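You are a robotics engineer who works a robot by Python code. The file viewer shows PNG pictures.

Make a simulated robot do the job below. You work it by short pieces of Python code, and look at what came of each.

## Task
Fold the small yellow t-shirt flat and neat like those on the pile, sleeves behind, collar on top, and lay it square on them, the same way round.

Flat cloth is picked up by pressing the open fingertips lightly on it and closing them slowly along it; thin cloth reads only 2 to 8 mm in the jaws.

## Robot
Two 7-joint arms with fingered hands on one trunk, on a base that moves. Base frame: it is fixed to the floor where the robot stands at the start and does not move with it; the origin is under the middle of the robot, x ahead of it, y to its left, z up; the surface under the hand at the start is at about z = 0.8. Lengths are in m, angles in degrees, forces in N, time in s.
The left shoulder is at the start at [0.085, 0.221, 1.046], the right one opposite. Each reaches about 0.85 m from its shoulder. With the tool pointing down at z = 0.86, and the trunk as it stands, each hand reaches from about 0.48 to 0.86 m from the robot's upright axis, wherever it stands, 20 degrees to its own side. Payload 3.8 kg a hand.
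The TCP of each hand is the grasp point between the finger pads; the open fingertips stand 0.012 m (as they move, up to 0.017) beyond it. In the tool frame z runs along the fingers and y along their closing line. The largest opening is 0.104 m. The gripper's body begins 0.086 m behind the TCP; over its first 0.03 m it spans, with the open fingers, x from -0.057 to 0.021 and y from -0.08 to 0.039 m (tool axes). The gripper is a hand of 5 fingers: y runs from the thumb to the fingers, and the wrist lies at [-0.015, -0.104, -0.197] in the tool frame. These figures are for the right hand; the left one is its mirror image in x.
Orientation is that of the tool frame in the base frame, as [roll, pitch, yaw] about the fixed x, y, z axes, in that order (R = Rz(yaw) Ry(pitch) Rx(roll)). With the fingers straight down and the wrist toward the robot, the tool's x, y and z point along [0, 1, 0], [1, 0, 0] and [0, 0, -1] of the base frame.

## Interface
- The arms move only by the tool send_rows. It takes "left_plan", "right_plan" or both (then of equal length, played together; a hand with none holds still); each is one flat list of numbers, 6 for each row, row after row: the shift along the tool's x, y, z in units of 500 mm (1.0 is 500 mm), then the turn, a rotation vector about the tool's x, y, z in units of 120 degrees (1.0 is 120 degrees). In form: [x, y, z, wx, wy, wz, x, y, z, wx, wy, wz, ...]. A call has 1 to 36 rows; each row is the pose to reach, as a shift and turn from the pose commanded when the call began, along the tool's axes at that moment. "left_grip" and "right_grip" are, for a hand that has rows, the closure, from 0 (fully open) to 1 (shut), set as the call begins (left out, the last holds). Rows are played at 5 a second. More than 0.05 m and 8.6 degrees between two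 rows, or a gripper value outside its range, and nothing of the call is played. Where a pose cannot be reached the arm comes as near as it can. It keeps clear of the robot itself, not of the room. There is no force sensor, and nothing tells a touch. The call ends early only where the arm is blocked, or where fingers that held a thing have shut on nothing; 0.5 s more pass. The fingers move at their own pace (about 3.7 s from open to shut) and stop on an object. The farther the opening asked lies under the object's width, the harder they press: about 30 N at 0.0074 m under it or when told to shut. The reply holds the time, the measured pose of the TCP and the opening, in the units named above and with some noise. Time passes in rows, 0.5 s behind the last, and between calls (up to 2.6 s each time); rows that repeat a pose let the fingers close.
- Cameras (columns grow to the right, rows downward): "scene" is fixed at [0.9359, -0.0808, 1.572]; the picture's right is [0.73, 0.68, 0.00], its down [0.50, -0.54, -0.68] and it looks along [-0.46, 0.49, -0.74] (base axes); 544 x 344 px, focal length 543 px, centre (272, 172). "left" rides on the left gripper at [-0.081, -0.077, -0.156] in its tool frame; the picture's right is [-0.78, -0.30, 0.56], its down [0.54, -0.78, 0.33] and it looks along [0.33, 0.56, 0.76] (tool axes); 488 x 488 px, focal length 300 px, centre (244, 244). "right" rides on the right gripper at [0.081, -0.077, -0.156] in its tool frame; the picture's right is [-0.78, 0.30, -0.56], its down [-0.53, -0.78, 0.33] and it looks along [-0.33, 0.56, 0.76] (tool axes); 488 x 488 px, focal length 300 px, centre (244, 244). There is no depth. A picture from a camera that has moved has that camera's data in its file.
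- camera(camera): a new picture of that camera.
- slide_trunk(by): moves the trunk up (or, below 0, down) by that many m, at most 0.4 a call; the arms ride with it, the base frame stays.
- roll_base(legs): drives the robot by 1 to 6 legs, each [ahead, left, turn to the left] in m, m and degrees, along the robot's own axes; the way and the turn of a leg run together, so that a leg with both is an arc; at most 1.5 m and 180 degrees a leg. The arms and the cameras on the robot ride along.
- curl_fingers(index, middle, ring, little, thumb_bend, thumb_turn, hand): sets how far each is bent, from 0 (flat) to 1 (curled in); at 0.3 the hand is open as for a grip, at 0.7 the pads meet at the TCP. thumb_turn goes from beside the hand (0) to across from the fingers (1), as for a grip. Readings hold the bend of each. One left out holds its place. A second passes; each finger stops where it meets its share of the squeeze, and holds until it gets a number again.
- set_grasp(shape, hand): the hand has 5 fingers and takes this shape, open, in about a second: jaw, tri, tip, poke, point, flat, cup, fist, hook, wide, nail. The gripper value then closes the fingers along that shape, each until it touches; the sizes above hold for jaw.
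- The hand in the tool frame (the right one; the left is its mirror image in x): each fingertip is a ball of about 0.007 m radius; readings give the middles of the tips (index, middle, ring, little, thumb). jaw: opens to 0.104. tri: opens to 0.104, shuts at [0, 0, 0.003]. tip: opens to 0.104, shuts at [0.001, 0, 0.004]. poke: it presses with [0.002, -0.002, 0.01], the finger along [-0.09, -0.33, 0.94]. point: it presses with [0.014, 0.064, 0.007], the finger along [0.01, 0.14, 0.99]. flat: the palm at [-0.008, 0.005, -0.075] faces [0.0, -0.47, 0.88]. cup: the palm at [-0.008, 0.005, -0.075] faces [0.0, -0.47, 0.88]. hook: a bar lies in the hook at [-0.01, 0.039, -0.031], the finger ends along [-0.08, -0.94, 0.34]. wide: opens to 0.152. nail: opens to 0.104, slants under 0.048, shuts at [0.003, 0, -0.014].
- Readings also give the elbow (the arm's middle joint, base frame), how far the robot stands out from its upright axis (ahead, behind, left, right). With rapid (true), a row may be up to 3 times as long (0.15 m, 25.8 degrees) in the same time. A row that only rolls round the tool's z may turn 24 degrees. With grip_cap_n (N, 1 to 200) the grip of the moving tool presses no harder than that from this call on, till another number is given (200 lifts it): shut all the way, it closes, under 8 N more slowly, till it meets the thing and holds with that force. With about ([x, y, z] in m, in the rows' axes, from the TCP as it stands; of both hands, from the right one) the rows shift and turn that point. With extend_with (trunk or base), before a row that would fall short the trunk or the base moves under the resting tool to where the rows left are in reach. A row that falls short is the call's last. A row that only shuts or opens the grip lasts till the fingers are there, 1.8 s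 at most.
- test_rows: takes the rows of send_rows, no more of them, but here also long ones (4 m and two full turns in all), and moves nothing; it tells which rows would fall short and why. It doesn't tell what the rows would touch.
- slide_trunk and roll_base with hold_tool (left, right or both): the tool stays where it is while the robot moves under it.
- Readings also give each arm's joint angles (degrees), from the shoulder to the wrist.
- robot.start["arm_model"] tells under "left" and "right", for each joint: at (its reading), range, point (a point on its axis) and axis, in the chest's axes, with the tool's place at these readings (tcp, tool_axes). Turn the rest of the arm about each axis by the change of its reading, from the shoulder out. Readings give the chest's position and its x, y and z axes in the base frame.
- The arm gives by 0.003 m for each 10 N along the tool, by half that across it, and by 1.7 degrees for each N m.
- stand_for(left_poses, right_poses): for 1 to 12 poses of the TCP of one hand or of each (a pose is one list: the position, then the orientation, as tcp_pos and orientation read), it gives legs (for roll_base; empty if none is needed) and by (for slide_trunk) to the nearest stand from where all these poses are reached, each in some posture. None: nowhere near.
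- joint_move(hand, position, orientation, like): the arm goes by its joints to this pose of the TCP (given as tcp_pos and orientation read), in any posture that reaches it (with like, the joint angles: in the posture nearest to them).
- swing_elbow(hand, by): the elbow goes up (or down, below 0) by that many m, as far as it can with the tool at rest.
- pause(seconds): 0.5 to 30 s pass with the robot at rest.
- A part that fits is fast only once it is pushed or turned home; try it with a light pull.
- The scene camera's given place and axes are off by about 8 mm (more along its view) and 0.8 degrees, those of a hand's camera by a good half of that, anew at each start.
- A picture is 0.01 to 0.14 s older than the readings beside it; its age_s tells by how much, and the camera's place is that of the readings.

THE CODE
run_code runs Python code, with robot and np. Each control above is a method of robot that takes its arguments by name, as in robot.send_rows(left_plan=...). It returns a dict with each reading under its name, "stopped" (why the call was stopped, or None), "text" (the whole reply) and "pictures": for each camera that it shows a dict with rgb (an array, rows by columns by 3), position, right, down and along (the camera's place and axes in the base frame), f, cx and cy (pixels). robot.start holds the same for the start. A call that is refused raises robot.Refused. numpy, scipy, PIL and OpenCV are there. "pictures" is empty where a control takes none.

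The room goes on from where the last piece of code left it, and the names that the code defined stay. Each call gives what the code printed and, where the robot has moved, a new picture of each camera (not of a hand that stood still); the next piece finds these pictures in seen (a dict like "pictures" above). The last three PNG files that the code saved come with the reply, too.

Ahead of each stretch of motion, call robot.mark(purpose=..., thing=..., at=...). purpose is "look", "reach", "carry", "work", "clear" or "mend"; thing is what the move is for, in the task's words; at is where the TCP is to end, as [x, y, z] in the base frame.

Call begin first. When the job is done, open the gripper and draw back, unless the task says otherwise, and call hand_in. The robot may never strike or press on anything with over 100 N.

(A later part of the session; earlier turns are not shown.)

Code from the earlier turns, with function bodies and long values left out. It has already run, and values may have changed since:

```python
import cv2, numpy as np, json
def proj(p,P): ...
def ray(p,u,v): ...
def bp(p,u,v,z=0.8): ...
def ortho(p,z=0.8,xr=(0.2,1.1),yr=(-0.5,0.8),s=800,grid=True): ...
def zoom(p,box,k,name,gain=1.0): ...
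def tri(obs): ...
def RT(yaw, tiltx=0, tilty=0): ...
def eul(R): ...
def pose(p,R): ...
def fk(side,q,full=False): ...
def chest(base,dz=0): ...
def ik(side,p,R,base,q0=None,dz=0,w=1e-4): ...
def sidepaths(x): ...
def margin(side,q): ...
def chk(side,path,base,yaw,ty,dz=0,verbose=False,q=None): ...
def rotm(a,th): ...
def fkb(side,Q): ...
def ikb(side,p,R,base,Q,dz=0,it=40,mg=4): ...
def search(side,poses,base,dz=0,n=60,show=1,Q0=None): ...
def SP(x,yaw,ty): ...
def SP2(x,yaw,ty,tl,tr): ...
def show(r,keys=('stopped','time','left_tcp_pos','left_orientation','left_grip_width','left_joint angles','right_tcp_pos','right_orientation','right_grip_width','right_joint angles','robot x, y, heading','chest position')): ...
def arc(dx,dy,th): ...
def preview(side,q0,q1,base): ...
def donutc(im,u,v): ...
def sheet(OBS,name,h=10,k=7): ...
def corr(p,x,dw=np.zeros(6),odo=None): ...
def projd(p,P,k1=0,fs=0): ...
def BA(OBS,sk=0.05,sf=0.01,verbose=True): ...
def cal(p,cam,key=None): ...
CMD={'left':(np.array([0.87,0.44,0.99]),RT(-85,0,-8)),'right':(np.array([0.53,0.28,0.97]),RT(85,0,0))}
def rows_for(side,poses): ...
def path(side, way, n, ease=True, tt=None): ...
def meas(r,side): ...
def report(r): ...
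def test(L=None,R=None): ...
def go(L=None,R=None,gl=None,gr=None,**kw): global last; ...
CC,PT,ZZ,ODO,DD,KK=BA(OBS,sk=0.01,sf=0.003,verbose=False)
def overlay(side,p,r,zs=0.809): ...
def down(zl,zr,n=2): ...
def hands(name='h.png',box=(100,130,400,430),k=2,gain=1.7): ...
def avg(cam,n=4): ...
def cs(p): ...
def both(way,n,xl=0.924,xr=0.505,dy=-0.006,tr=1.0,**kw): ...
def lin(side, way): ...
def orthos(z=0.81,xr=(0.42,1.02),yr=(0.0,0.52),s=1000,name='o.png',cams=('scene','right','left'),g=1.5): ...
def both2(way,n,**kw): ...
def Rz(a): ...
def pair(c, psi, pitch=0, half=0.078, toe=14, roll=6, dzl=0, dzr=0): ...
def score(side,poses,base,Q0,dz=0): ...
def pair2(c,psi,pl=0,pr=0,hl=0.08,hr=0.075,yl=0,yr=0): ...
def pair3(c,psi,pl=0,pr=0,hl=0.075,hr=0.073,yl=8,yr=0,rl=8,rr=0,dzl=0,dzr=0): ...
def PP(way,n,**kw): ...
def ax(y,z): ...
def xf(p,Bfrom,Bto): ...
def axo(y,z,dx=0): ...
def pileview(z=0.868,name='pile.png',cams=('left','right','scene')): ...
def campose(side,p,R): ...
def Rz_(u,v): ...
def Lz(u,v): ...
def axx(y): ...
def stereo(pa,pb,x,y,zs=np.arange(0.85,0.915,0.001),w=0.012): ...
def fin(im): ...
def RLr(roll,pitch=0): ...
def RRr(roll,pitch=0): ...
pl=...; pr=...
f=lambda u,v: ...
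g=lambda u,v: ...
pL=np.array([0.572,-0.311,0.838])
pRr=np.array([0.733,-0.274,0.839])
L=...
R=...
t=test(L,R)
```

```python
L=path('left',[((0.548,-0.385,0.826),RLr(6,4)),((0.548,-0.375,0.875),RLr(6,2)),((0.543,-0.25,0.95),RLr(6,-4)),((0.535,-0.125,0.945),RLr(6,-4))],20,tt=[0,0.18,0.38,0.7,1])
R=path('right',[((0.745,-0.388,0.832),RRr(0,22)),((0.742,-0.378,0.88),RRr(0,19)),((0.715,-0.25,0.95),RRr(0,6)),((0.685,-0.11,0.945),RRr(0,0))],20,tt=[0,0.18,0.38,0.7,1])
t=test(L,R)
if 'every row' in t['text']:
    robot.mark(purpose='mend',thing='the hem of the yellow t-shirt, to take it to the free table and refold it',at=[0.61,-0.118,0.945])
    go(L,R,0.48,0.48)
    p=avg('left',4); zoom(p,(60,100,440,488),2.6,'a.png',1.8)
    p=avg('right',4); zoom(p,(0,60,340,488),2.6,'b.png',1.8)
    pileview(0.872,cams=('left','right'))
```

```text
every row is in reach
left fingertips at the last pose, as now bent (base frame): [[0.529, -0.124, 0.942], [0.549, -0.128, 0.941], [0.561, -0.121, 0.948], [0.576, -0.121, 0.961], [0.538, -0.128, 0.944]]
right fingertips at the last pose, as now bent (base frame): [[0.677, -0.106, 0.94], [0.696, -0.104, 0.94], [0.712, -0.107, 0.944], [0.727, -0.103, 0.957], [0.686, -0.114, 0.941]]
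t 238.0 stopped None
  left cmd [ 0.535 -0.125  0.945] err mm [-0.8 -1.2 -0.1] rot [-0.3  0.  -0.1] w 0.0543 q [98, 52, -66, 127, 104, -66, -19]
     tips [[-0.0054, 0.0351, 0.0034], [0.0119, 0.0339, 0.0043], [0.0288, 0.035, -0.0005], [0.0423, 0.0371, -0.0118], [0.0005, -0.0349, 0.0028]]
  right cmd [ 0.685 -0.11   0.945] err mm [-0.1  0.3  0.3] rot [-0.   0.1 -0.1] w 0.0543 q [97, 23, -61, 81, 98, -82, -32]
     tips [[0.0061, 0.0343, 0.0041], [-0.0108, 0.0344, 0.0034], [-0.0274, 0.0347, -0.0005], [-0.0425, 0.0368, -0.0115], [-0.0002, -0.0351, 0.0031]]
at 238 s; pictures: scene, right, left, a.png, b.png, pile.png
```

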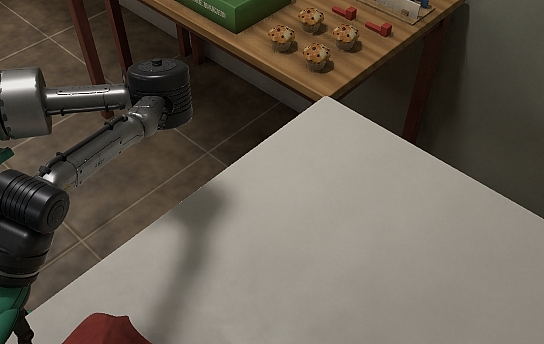

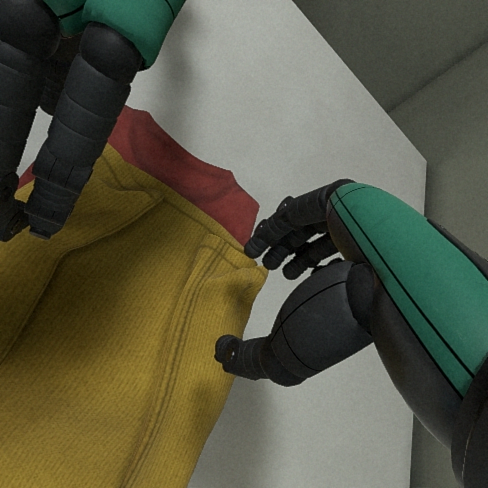

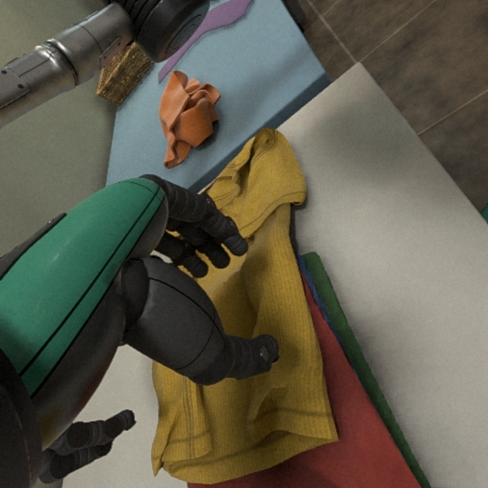

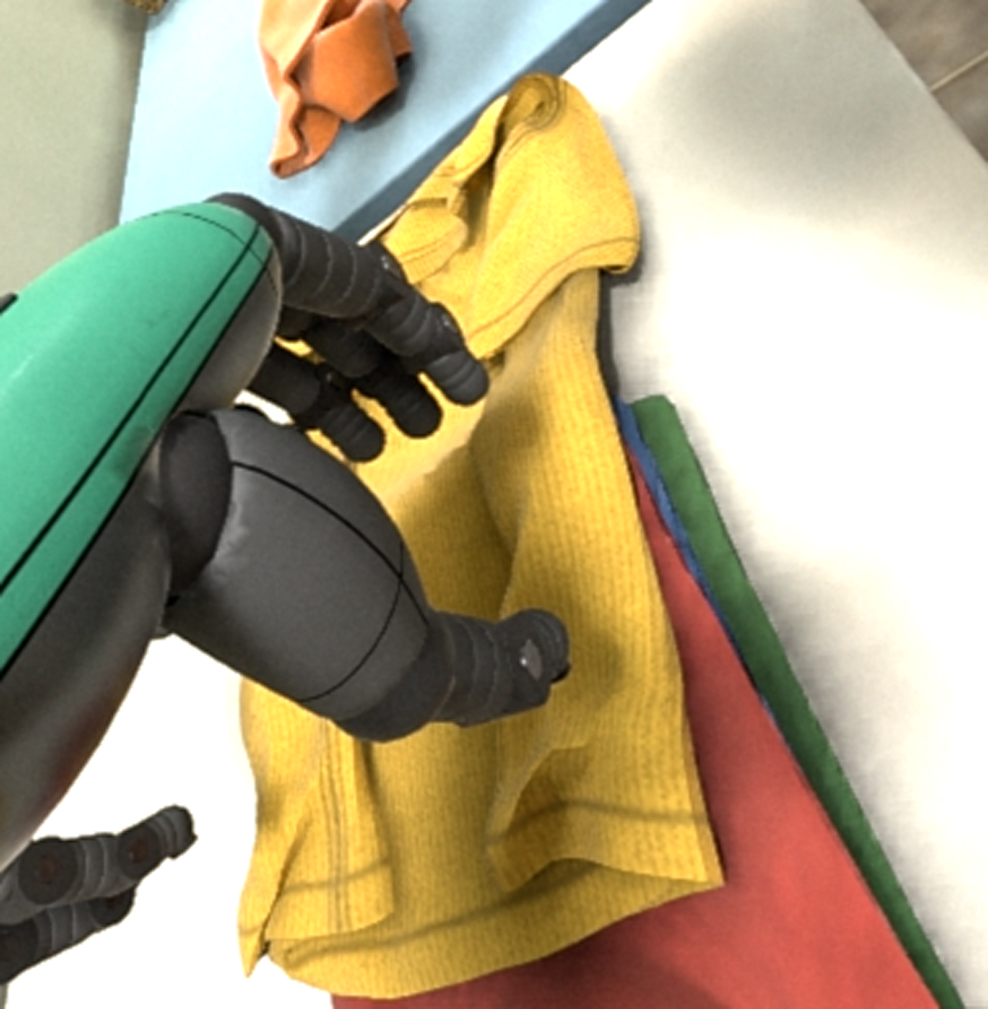

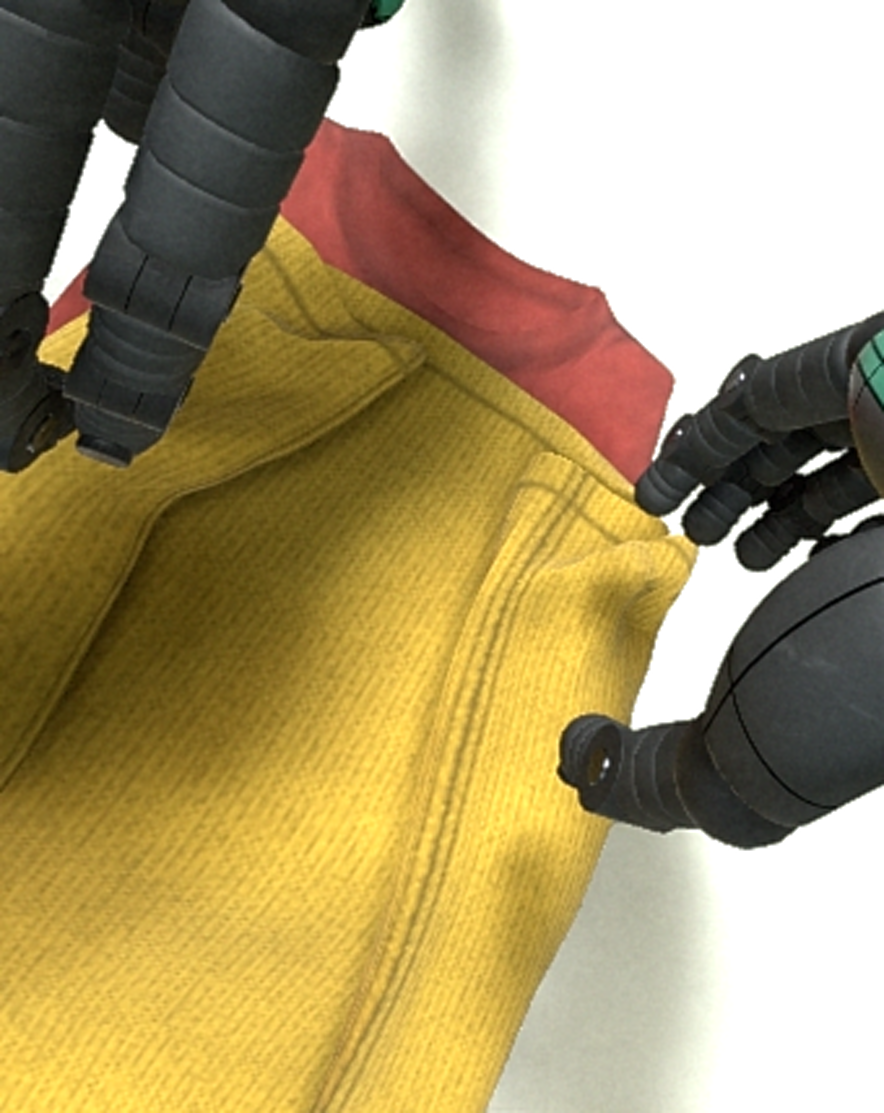

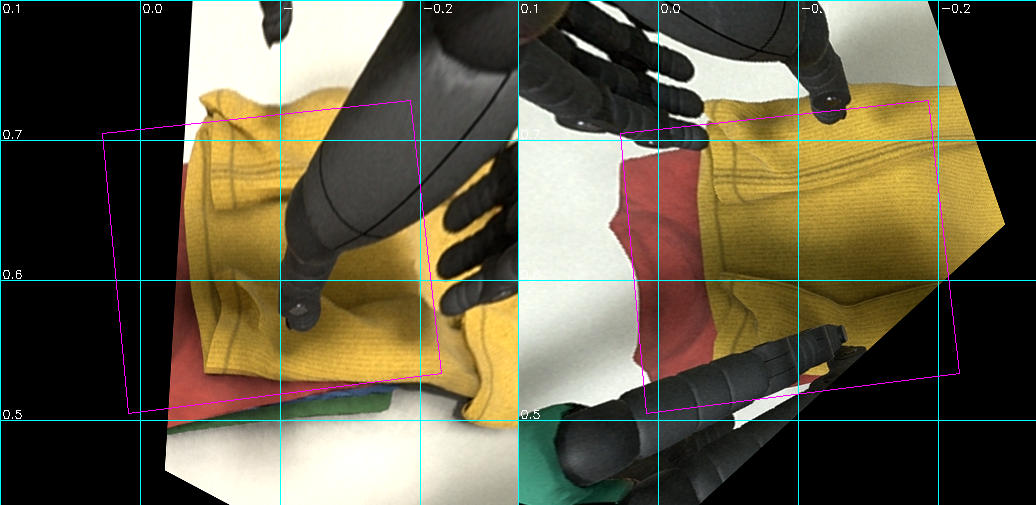

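```python
pL=np.array([0.556,-0.084,0.874]); pRr=np.array([0.683,-0.074,0.875])
L=path('left',[(pL+[-0.003,-0.004,0.03],RLr(5,0)),(pL,RLr(5,0))],8)
R=path('right',[(pRr+[0,-0.004,0.03],RRr(0,0)),(pRr,RRr(0,0))],8)
t=test(L,R)
if 'every row' in t['text']:
    go(L,R)
    p=avg('left',4); zoom(p,(60,200,400,488),3,'a.png',1.8)
```

```text
every row is in reach
left fingertips at the last pose, as now bent (base frame): [[0.554, -0.12, 0.869], [0.571, -0.117, 0.871], [0.588, -0.116, 0.876], [0.601, -0.116, 0.89], [0.552, -0.05, 0.871]]
right fingertips at the last pose, as now bent (base frame): [[0.673, -0.041, 0.871], [0.689, -0.039, 0.871], [0.706, -0.036, 0.875], [0.721, -0.032, 0.887], [0.687, -0.109, 0.872]]
t 240.1 stopped None
  left cmd [ 0.556 -0.084  0.874] err mm [-0.4 -1.3  1.9] rot [-0.3 -0.  -0.1] w 0.0546 q [92, 57, -71, 123, 101, -65, -29]
     tips [[-0.0054, 0.0351, 0.0034], [0.0119, 0.0339, 0.0043], [0.0288, 0.035, -0.0005], [0.0423, 0.0371, -0.0118], [0.0005, -0.0349, 0.0028]]
  right cmd [ 0.683 -0.074  0.875] err mm [-0.4 -0.1  3.4] rot [ 0.1 -0.2 -0.2] w 0.0543 q [92, 19, -66, 80, 94, -75, -34]
     tips [[0.0061, 0.0343, 0.0041], [-0.0108, 0.0344, 0.0034], [-0.0274, 0.0347, -0.0005], [-0.0425, 0.0368, -0.0115], [-0.0014, -0.037, 0.0026]]
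at 240 s; pictures: scene, right, left, a.png
```

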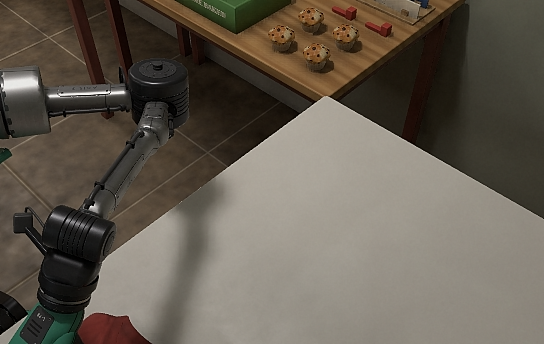

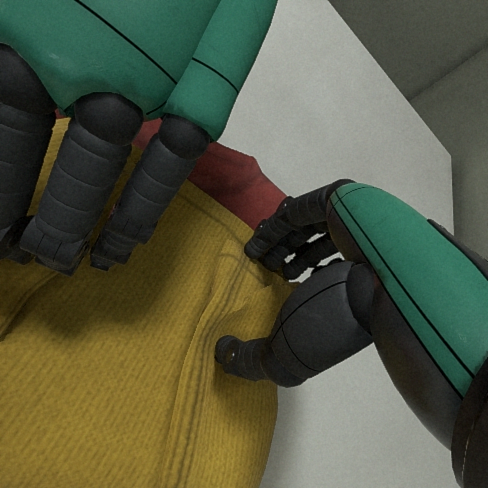

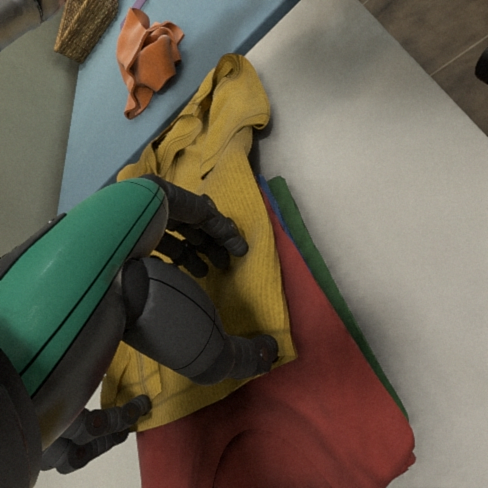

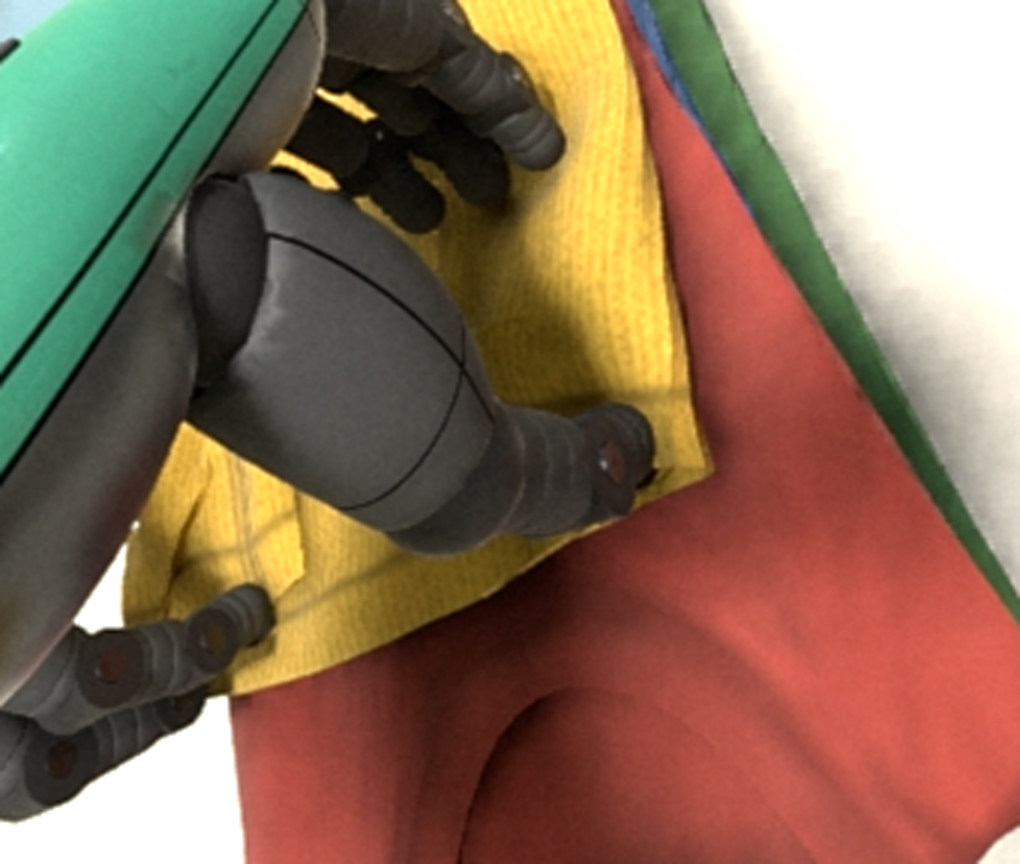

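```python
L=lin('left',[(2,pL+[0,0,0.0005],RLr(5,0)),(9,pL+[0,0,0.0005],RLr(5,0)),(3,pL+[0,-0.002,0.02],RLr(5,0))])
R=lin('right',[(2,pRr+[0,0,0.002],RRr(0,0)),(9,pRr+[0,0,0.002],RRr(0,0)),(3,pRr+[0,-0.002,0.02],RRr(0,0))])
t=test(L,R)
if 'every row' in t['text']:
    go(L,R,1.0,1.0)
    p=avg('left',4); zoom(p,(60,200,400,488),3,'a.png',1.8)
    p=avg('right',4); zoom(p,(60,140,340,420),3,'b.png',1.8)
```

```text
every row is in reach
left fingertips at the last pose, as now bent (base frame): [[0.554, -0.121, 0.889], [0.571, -0.119, 0.891], [0.588, -0.118, 0.896], [0.601, -0.118, 0.91], [0.552, -0.051, 0.891]]
right fingertips at the last pose, as now bent (base frame): [[0.673, -0.043, 0.891], [0.689, -0.041, 0.891], [0.706, -0.038, 0.895], [0.721, -0.034, 0.907], [0.688, -0.112, 0.893]]
t 245.9 stopped None
  left cmd [ 0.556 -0.086  0.894] err mm [ 0.1 -0.8  0.4] rot [ 0.2 -0.1  0. ] w 0.0 q [94, 56, -69, 123, 102, -68, -27]
     tips [[-0.0058, 0.0139, 0.0031], [0.0104, 0.0063, 0.0059], [0.0283, 0.0032, 0.0003], [0.0423, 0.0047, -0.0116], [-0.0037, -0.0027, 0.0026]]
  right cmd [ 0.683 -0.076  0.895] err mm [-0.4  0.6  0. ] rot [ 0.1  0.1 -0.1] w 0.0 q [93, 19, -65, 80, 94, -77, -33]
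     tips [[0.0055, -0.0006, 0.0032], [-0.011, 0.0002, 0.0034], [-0.0285, -0.0005, 0.0001], [-0.0427, 0.0016, -0.0124], [0.0004, -0.0172, 0.0029]]
at 250 s; pictures: scene, right, left, a.png, b.png
```

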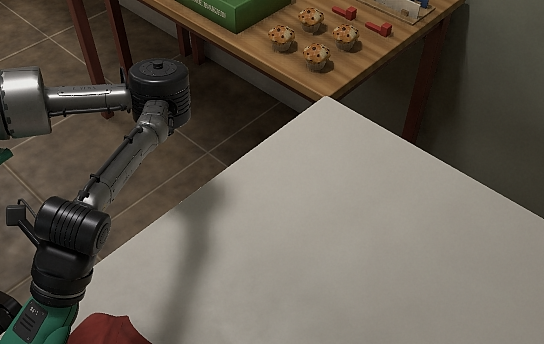

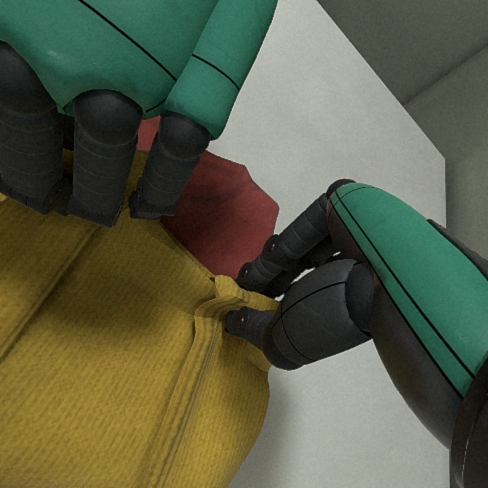

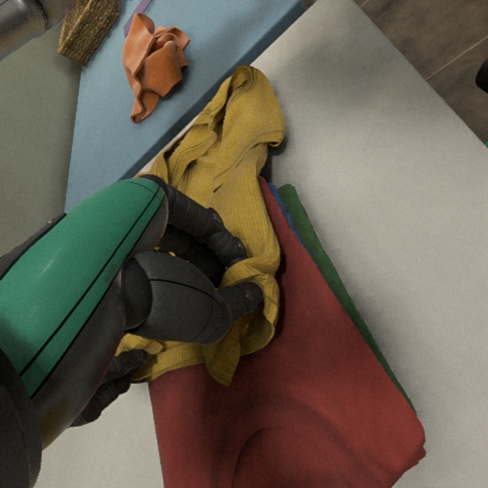

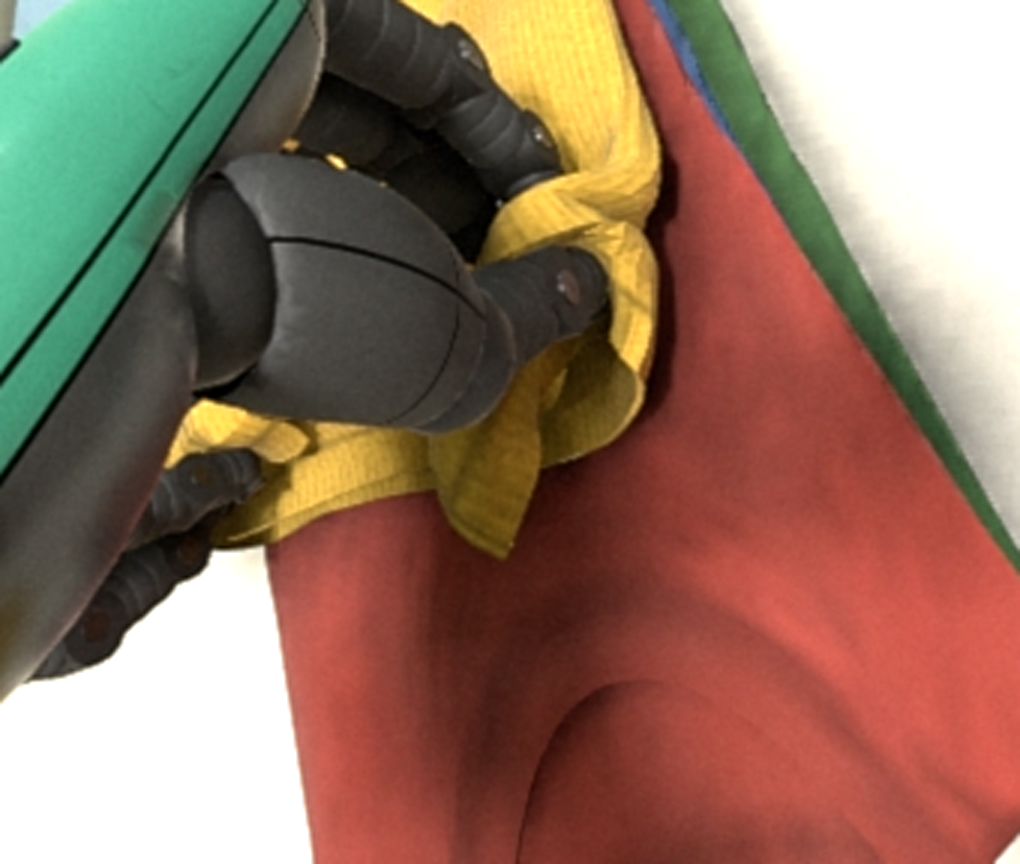

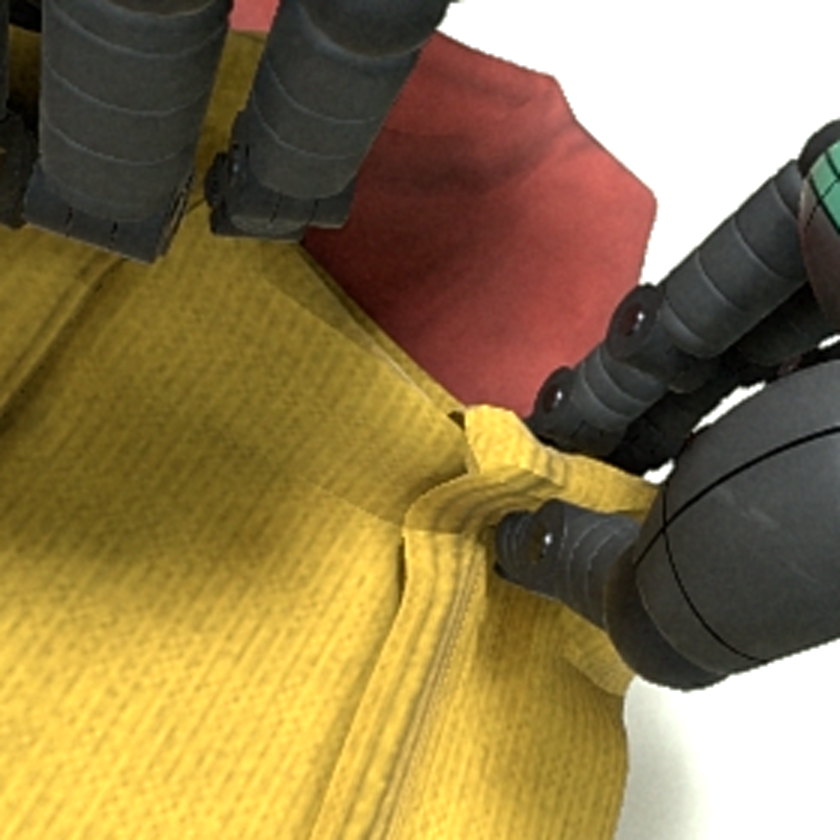

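```python
KH=dict(hl=0.065,hr=0.064,yl=0,rl=5)
L,R=PP([((0.622,-0.12,0.96),97,-6,0,KH),((0.628,-0.19,1.015),97,-10,2,KH),((0.634,-0.25,1.045),97,-10,6,KH)],12)
t=test(L,R)
if 'every row' in t['text']:
    robot.mark(purpose='mend',thing='take the yellow t-shirt to the free table to refold it',at=[0.634,-0.25,1.35])
    go(L,R)
    r=robot.slide_trunk(by=0.31); last=r
    print(r['text'][:1600])
```

```text
every row is in reach
left fingertips at the last pose, as now bent (base frame): [[0.566, -0.274, 1.044], [0.58, -0.264, 1.04], [0.597, -0.258, 1.047], [0.61, -0.256, 1.061], [0.566, -0.256, 1.042]]
right fingertips at the last pose, as now bent (base frame): [[0.692, -0.244, 1.042], [0.708, -0.24, 1.041], [0.725, -0.239, 1.045], [0.74, -0.237, 1.057], [0.7, -0.26, 1.04]]
t 257.3 stopped None
  left cmd [ 0.5695 -0.2579  1.045 ] err mm [-0.8 -0.8  0.7] rot [ 0.3 -0.  -0. ] w 0.0 q [112, 25, -67, 106, 104, -66, -8]
     tips [[-0.0058, 0.0139, 0.0031], [0.0104, 0.0063, 0.0059], [0.0283, 0.0032, 0.0003], [0.0423, 0.0047, -0.0116], [-0.0032, -0.002, 0.0022]]
  right cmd [ 0.6975 -0.2422  1.045 ] err mm [-0.1 -0.3  0.2] rot [ 0.1  0.  -0.2] w 0.0 q [101, 38, -51, 81, 112, -94, -39]
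     tips [[0.006, -0.0002, 0.0028], [-0.0106, 0.001, 0.0042], [-0.0285, -0.0005, 0.0001], [-0.0427, 0.0016, -0.0124], [0.0008, -0.0178, 0.0021]]
time: 262.0
left_tcp_pos: [0.5692, -0.2592, 1.3539]
left_orientation: [170.3, -5.1, 8.0]
left_grip_width: 0.0
left_shape: jaw
left_bend: [0.66, 0.68, 0.71, 0.71, 0.74, 1.0]
left_fingertips: [[-0.0058, 0.0139, 0.0031], [0.0104, 0.0063, 0.0059], [0.0283, 0.0032, 0.0003], [0.0423, 0.0047, -0.0116], [-0.0032, -0.002, 0.0022]]
left_joint angles: [79.0, 13.1, -49.9, 91.3, 88.3, -81.3, -18.9]
left_elbow: [0.4001, 0.0979, 1.3389]
right_tcp_pos: [0.6982, -0.2424, 1.3536]
right_orientation: [173.8, -0.1, -173.1]
right_grip_width: 0.0
right_shape: jaw
right_bend: [0.71, 0.71, 0.72, 0.72, 0.62, 1.0]
right_fingertips: [[0.006, -0.0002, 0.0028], [-0.0106, 0.001, 0.0042], [-0.0285, -0.0005, 0.0001], [-0.0427, 0.0016, -0.0124], [0.0008, -0.0178, 0.0021]]
right_joint angles: [81.0, 18.0, -30.4, 56.5, 85.8, -106.2, -51.9]
right_elbow: [0.47, -0.46, 1.3571]
trunk travel left (down, up): [-0.446, 0.01]
robot x, y, heading: [0.1384, -0.2053, 7.6]
stands out: [0.61, 0.37, 0.34, 0.37]
chest position: [0.1113, -0.2086, 1.3754]
chest axes: [[0.9911, 0.133, -0.0012], [-0.133, 0.9911, 0.0001], [0.0012, 0.0, 1.0]]
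at 262 s; pictures: scene, right, left
```

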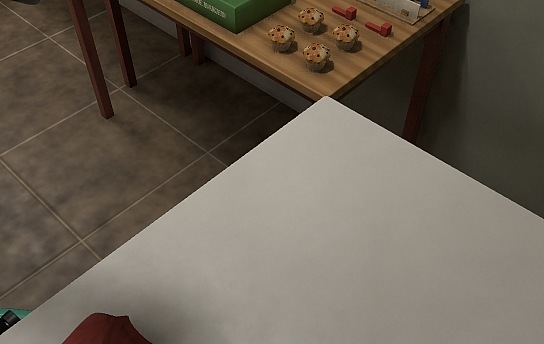

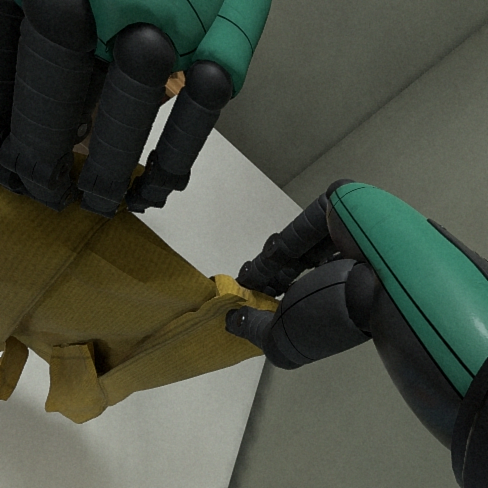

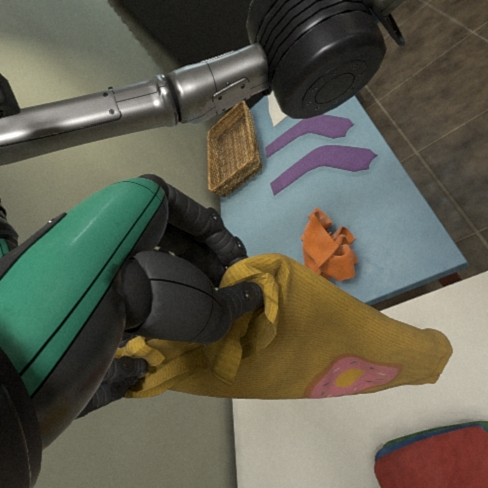

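```python
ps=cs(avg('scene',6)); pl=cal(avg('left',4),'left'); pr=cal(avg('right',4),'right')
for nm,uv,z in [('grey corner',(325,97),0.8),('wood edge a',(322,96),0.76),('wood edge b',(128,0),0.76),('wood edge c',(465,0),0.76),('leg1',(108,117),0),('leg2',(130,86),0),('leg3',(200,62),0),('muffin',(316,68),0.76),('box',(236,32),0.76)]:
    print(nm,np.round(bp(ps,*uv,z),3))
for nm,uv in [('low',(450,350)),('low2',(438,382))]:
    print(nm,[np.round(bp(pl,*uv,z),3) for z in (0.9,0.95,1.0)])
for nm,uv in [('r1',(80,422)),('r2',(48,408)),('r3',(5,400))]:
    print(nm,[np.round(bp(pr,*uv,z),3) for z in (0.9,0.95,1.0)])
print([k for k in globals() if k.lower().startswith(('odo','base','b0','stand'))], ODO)
zoom(avg('right',6),(0,280,200,440),5,'b.png',2.4)
```

```text
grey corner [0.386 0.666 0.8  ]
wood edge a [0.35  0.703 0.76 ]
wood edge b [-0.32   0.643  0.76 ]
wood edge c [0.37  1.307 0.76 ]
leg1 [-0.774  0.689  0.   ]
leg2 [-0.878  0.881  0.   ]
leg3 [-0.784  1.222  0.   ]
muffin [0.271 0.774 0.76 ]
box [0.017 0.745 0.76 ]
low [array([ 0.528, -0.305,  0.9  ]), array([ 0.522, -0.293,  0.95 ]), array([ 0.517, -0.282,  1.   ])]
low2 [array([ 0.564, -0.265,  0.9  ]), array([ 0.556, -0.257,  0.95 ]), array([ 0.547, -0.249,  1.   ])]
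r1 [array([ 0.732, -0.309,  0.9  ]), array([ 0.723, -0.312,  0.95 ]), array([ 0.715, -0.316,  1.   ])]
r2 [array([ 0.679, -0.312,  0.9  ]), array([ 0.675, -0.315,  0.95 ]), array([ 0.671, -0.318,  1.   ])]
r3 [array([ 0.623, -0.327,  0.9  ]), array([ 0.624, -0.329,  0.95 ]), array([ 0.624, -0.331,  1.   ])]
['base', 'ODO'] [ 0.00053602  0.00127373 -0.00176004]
at 263 s; pictures: b.png
```

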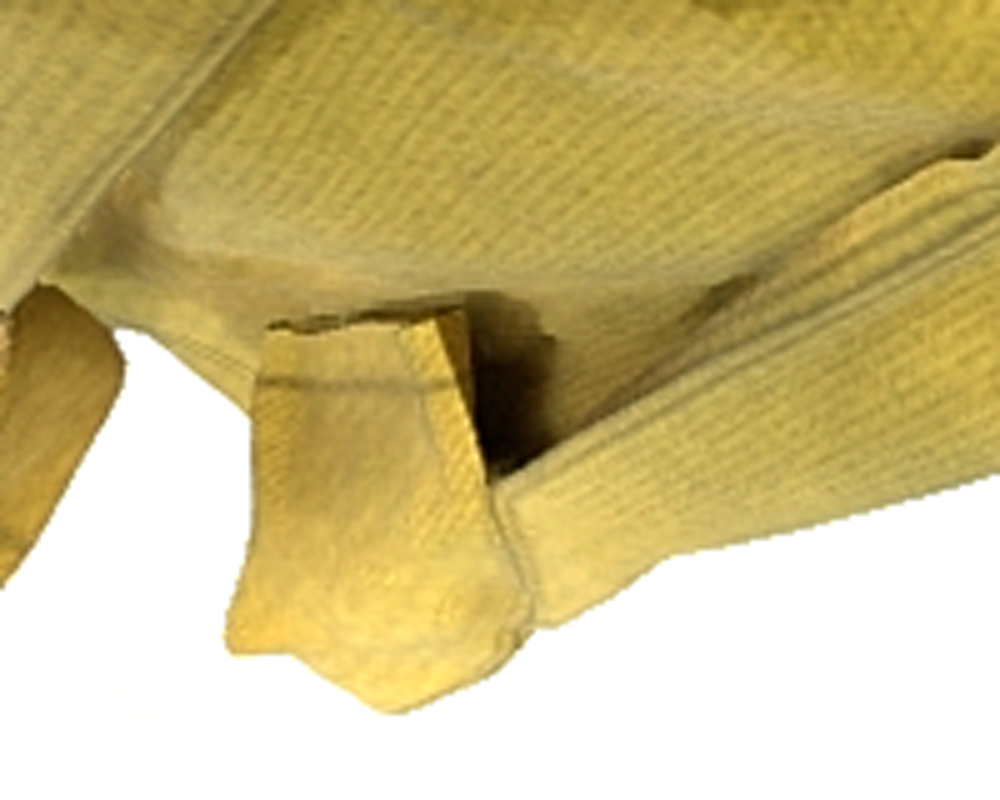

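```python
def ax2(y): return 0.63+(0.30-y)*np.tan(np.radians(7))
ps_=[pair3((ax2(y),y,z),97,a,b,**KH) for y,z,a,b in [(0.565,0.825,0,0),(0.15,0.815,0,8),(0.36,1.04,-8,0),(0.57,0.85,-20,-15)]]
r=robot.stand_for(left_poses=[pose(*p[0]) for p in ps_],right_poses=[pose(*p[1]) for p in ps_]); print(r['text'] if 'text' in r else r)
```

```text
legs: [[0.075, 0.525, 0.0], [0.0, 0.0, 15.0]]
by: -0.2
at 263 s; pictures: scene
```

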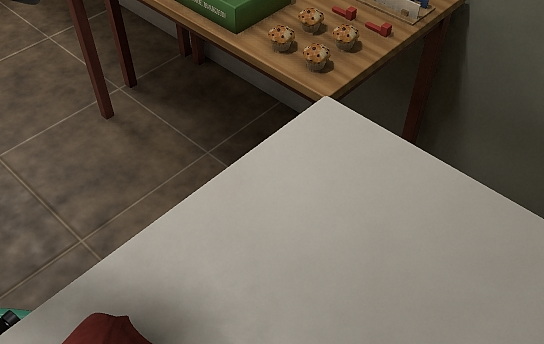

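```python
qL0=[92,57,-71,123,101,-65,-29]; qR0=[92,19,-66,80,94,-75,-34]
def chk(B,psi,x0,keys,dz=0):
    out=[]
    for y,z,a,b in keys:
        c=(x0+(0.30-y)*np.tan(np.radians(psi-90)),y,z)
        pp=pair3(c,psi,a,b,hl=0.075,hr=0.075,yl=0,rl=5)
        eL,mL,QL=score('left',[pp[0]],B,[qL0,[105,15,-85,103,85,-59,0]],dz); eR,mR,QR=score('right',[pp[1]],B,[qR0,[80,46,-51,79,111,-84,-61]],dz)
        out.append('%d/%d(%d/%d)'%(eL*1000,eR*1000,mL,mR))
    return out
keys=[(0.565,0.825,0,0),(0.565,0.825,10,10),(0.57,0.84,-20,-15),(0.47,0.97,-10,-5),(0.36,1.04,-8,0),(0.25,0.97,0,8),(0.15,0.815,0,8)]
for B,psi,x0 in [((0.138,0.30,7.6),97,0.63),((0.138,0.33,7.6),97,0.63),((0.138,0.30,7.6),97,0.65),((0.138,0.30,15),97,0.63),((0.138,0.30,15),104,0.64),((0.138,0.33,15),97,0.63),((0.138,0.32,22),97,0.63)]:
    print(B,psi,x0,chk(B,psi,x0,keys))
```

```text
(0.138, 0.3, 7.6) 97 0.63 ['0/0(19/15)', '0/0(17/21)', '0/10(23/4)', '0/0(19/28)', '0/0(28/25)', '0/0(37/29)', '0/0(27/34)']
(0.138, 0.33, 7.6) 97 0.63 ['0/0(16/22)', '0/0(15/27)', '0/0(21/8)', '0/0(18/31)', '0/0(29/24)', '0/0(39/27)', '0/0(22/32)']
(0.138, 0.3, 7.6) 97 0.65 ['0/0(23/11)', '0/0(21/18)', '0/24(25/4)', '0/0(24/25)', '0/0(32/24)', '0/0(41/27)', '0/0(26/32)']
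(0.138, 0.3, 15) 97 0.63 ['0/0(25/29)', '0/0(23/34)', '0/0(30/16)', '0/0(26/31)', '0/0(35/25)', '0/0(34/30)', '0/0(17/38)']
(0.138, 0.3, 15) 104 0.64 ['0/0(16/27)', '0/0(16/32)', '0/0(20/16)', '0/0(20/30)', '0/0(33/23)', '0/0(32/25)', '0/0(14/29)']
(0.138, 0.33, 15) 97 0.63 ['0/0(22/35)', '0/0(22/40)', '0/0(27/24)', '0/0(25/31)', '0/0(36/24)', '0/0(29/28)', '0/0(12/36)']
(0.138, 0.32, 22) 97 0.63 ['0/0(29/45)', '0/0(28/50)', '0/0(34/35)', '0/0(31/31)', '0/0(42/24)', '0/0(22/31)', '0/0(4/35)']
at 263 s; pictures: none, as the robot has not moved
```

```python
B0=last['robot x, y, heading']; d=Rz(-B0[2])@np.array([0.135-B0[0],0.305-B0[1],0]); leg=arc(d[0],d[1],12-B0[2]); print(leg)
robot.mark(purpose='mend',thing='take the yellow t-shirt to the free table to refold it',at=[float(v) for v in xf((0.634,-0.25,1.354),B0,(0.135,0.305,12))])
r=robot.roll_base(legs=[leg]); last=r; print(r['stopped'],r['robot x, y, heading'],r['left_tcp_pos'],r['right_tcp_pos'],r['stands out'])
for s in ('left','right'): CMD[s]=meas(r,s)
zoom(avg('scene',4),(0,0,400,344),2.6,'c.png',1.8)
```

```text
[0.08352804396169272, 0.503556089950615, 4.4]
None [0.1344, 0.3104, 12.1] [0.5687, 0.2922, 1.3552] [0.6957, 0.3188, 1.3549] [0.61, 0.36, 0.36, 0.37]
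at 268 s; pictures: scene, right, left, c.png
```

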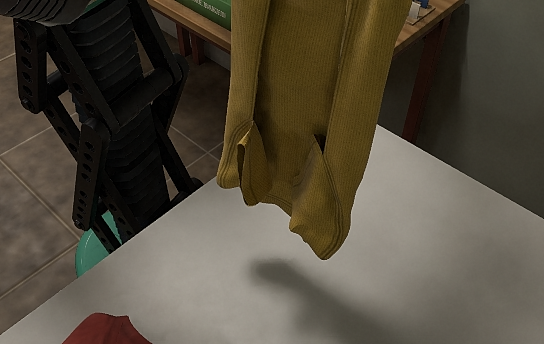

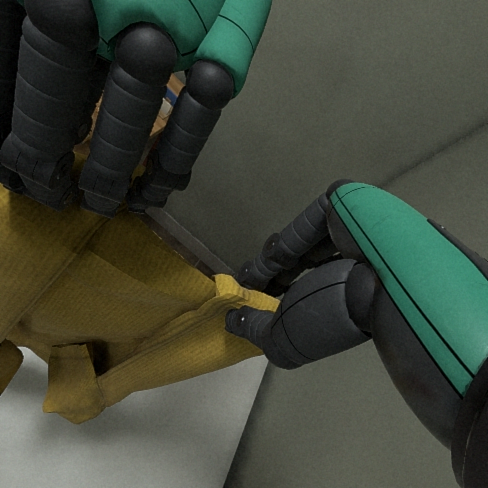

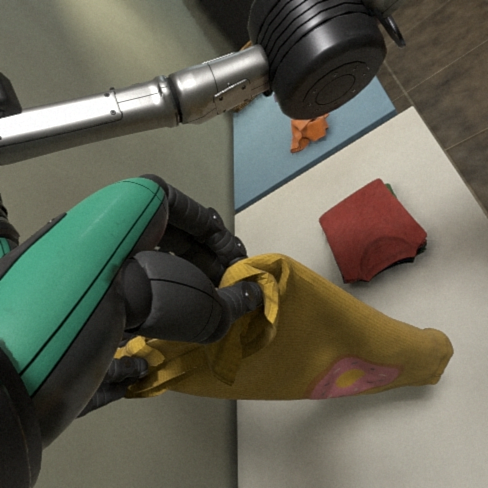

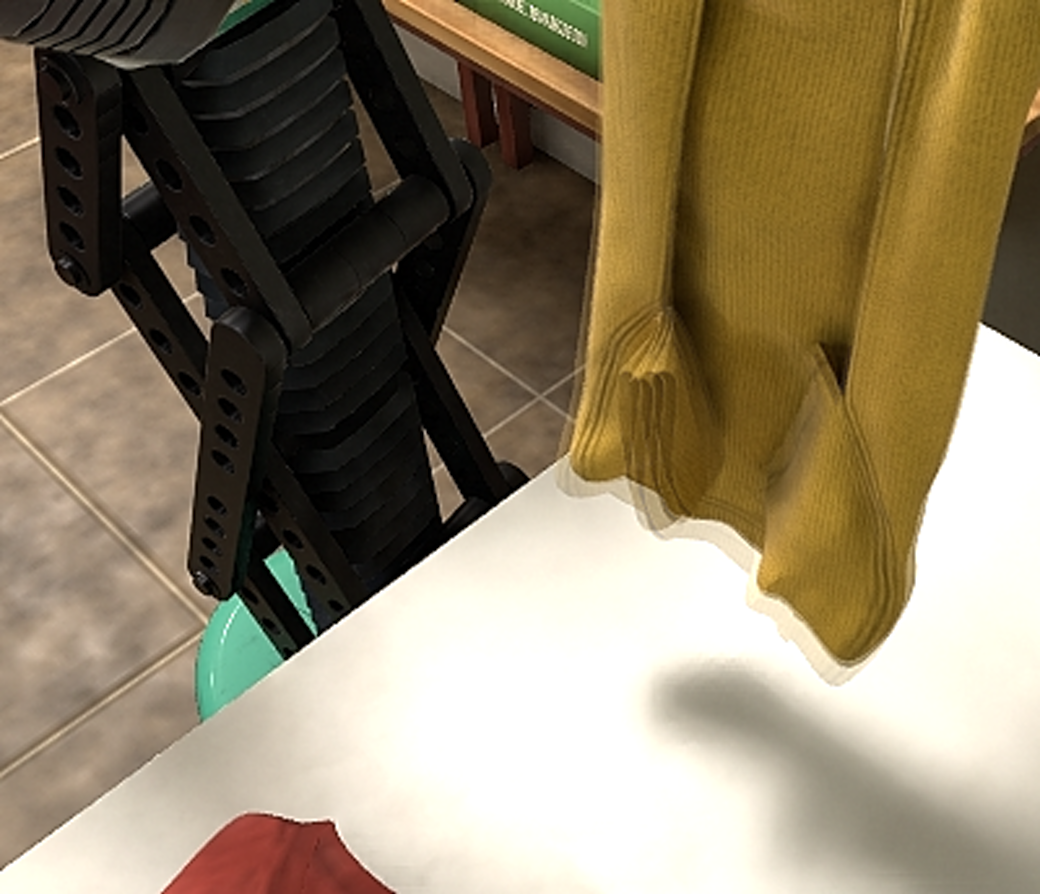

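```python
L,R=PP([((ax2(0.2),0.20,1.30),97,-6,6,KH),((ax2(0.15),0.15,1.245),97,-4,8,KH),((ax2(0.18),0.18,1.195),97,-2,8,KH),((ax2(0.28),0.28,1.095),97,0,8,KH)],18,tt=[0,0.3,0.52,0.7,1])
t=test(L,R)
if 'every row' in t['text']:
    robot.mark(purpose='mend',thing='lay the yellow t-shirt back-up on the free table',at=[0.598,0.565,0.83])
    go(L,R)
    zoom(avg('scene',2),(100,60,500,344),2.6,'c.png',1.6)
```

```text
every row is in reach
left fingertips at the last pose, as now bent (base frame): [[0.566, 0.256, 1.091], [0.58, 0.266, 1.088], [0.597, 0.271, 1.096], [0.61, 0.271, 1.11], [0.565, 0.272, 1.092]]
right fingertips at the last pose, as now bent (base frame): [[0.689, 0.286, 1.092], [0.706, 0.289, 1.091], [0.723, 0.29, 1.095], [0.738, 0.291, 1.107], [0.698, 0.269, 1.091]]
t 273.5 stopped None
  left cmd [0.5679 0.2721 1.095 ] err mm [-0.2 -1.6 -0.2] rot [ 0.2 -0.2  0.2] w 0.0 q [76, 17, -87, 89, 88, -53, -29]
     tips [[-0.0058, 0.0139, 0.0031], [0.0104, 0.0063, 0.0059], [0.0283, 0.0032, 0.0003], [0.0423, 0.0047, -0.0116], [-0.0032, -0.002, 0.0022]]
  right cmd [0.696  0.2878 1.095 ] err mm [-0.7 -1.   0.1] rot [-0. -0.  0.] w 0.0 q [49, 28, -32, 69, 85, -85, -65]
     tips [[0.006, -0.0002, 0.0028], [-0.0106, 0.001, 0.0042], [-0.0285, -0.0005, 0.0001], [-0.0427, 0.0016, -0.0124], [0.0008, -0.0178, 0.0021]]
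at 275 s; pictures: scene, right, left, c.png
```

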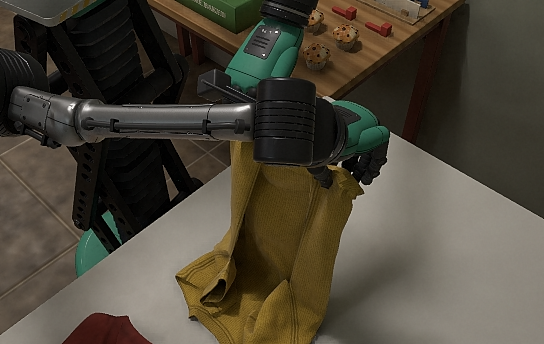

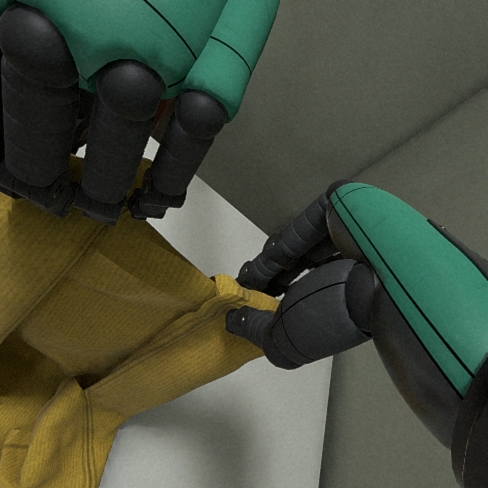

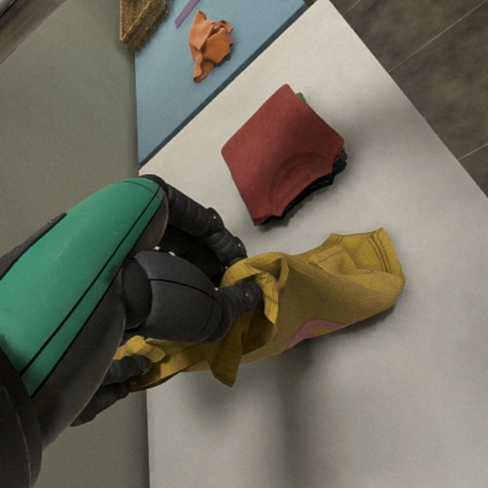

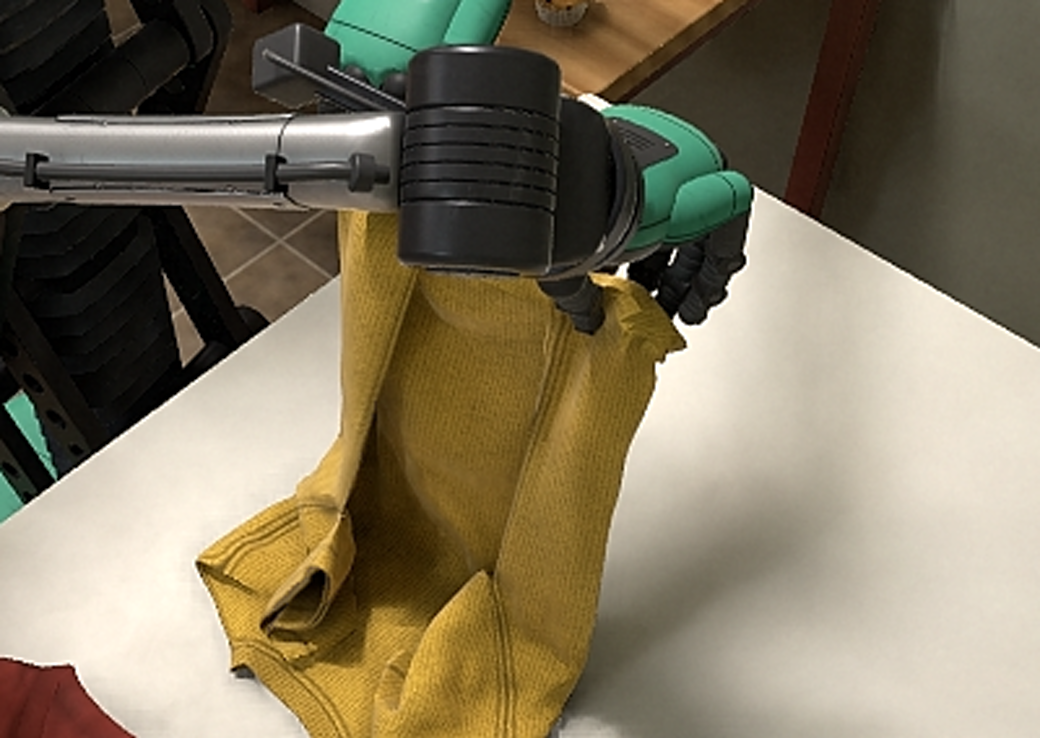

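```python
r=robot.slide_trunk(by=-0.31,hold_tool='both'); last=r; print(r['stopped'],r['left_tcp_pos'],r['right_tcp_pos'],r['trunk travel left (down, up)'],r['left_joint angles'],r['right_joint angles'],r['chest position'])
print([np.round(np.array(r[s+'_tcp_pos'])-CMD[s][0],4) for s in ('left','right')])
for s in ('left','right'): CMD[s]=meas(r,s)
L,R=PP([((ax2(0.39),0.39,0.985),97,0,4,KH),((ax2(0.50),0.50,0.885),97,2,2,KH),((ax2(0.555),0.555,0.838),97,4,4,KH),((ax2(0.565),0.565,0.828),97,4,4,KH)],16)
t=test(L,R)
if 'every row' in t['text'] and not r['stopped']:
    go(L,R)
    zoom(avg('scene',2),(100,60,500,344),2.6,'c.png',1.6)
```

```text
None [0.5676, 0.2698, 1.0966] [0.6948, 0.2854, 1.0963] [-0.136, 0.321] [117.8, 10.9, -61.9, 89.1, 105.8, -82.7, -11.1] [93.3, 26.9, -22.9, 79.3, 94.2, -111.3, -32.0] [0.1818, 0.3203, 1.058]
[array([-0.0003, -0.0023,  0.0016]), array([-0.0012, -0.0024,  0.0013])]
every row is in reach
left fingertips at the last pose, as now bent (base frame): [[0.532, 0.544, 0.822], [0.546, 0.554, 0.82], [0.563, 0.559, 0.827], [0.576, 0.557, 0.841], [0.532, 0.56, 0.824]]
right fingertips at the last pose, as now bent (base frame): [[0.656, 0.573, 0.824], [0.673, 0.576, 0.823], [0.69, 0.577, 0.826], [0.705, 0.579, 0.838], [0.664, 0.556, 0.823]]
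t 284.4 stopped None
  left cmd [0.5329 0.5571 0.828 ] err mm [ 2.2  1.1 -1.8] rot [-0.3 -0.1 -0.4] w 0.0 q [79, 67, -64, 120, 104, -70, -50]
     tips [[-0.0058, 0.0139, 0.0031], [0.0104, 0.0063, 0.0059], [0.0283, 0.0032, 0.0003], [0.0423, 0.0047, -0.0116], [-0.0032, -0.002, 0.0022]]
  right cmd [0.661  0.5728 0.828 ] err mm [ 0.6  0.  -1.6] rot [-0.1 -0.1 -0.4] w 0.0 q [79, 2, -54, 68, 72, -74, -33]
     tips [[0.006, -0.0002, 0.0028], [-0.0106, 0.001, 0.0042], [-0.0285, -0.0005, 0.0001], [-0.0427, 0.0016, -0.0124], [0.0008, -0.0178, 0.0021]]
at 285 s; pictures: scene, right, left, c.png
```

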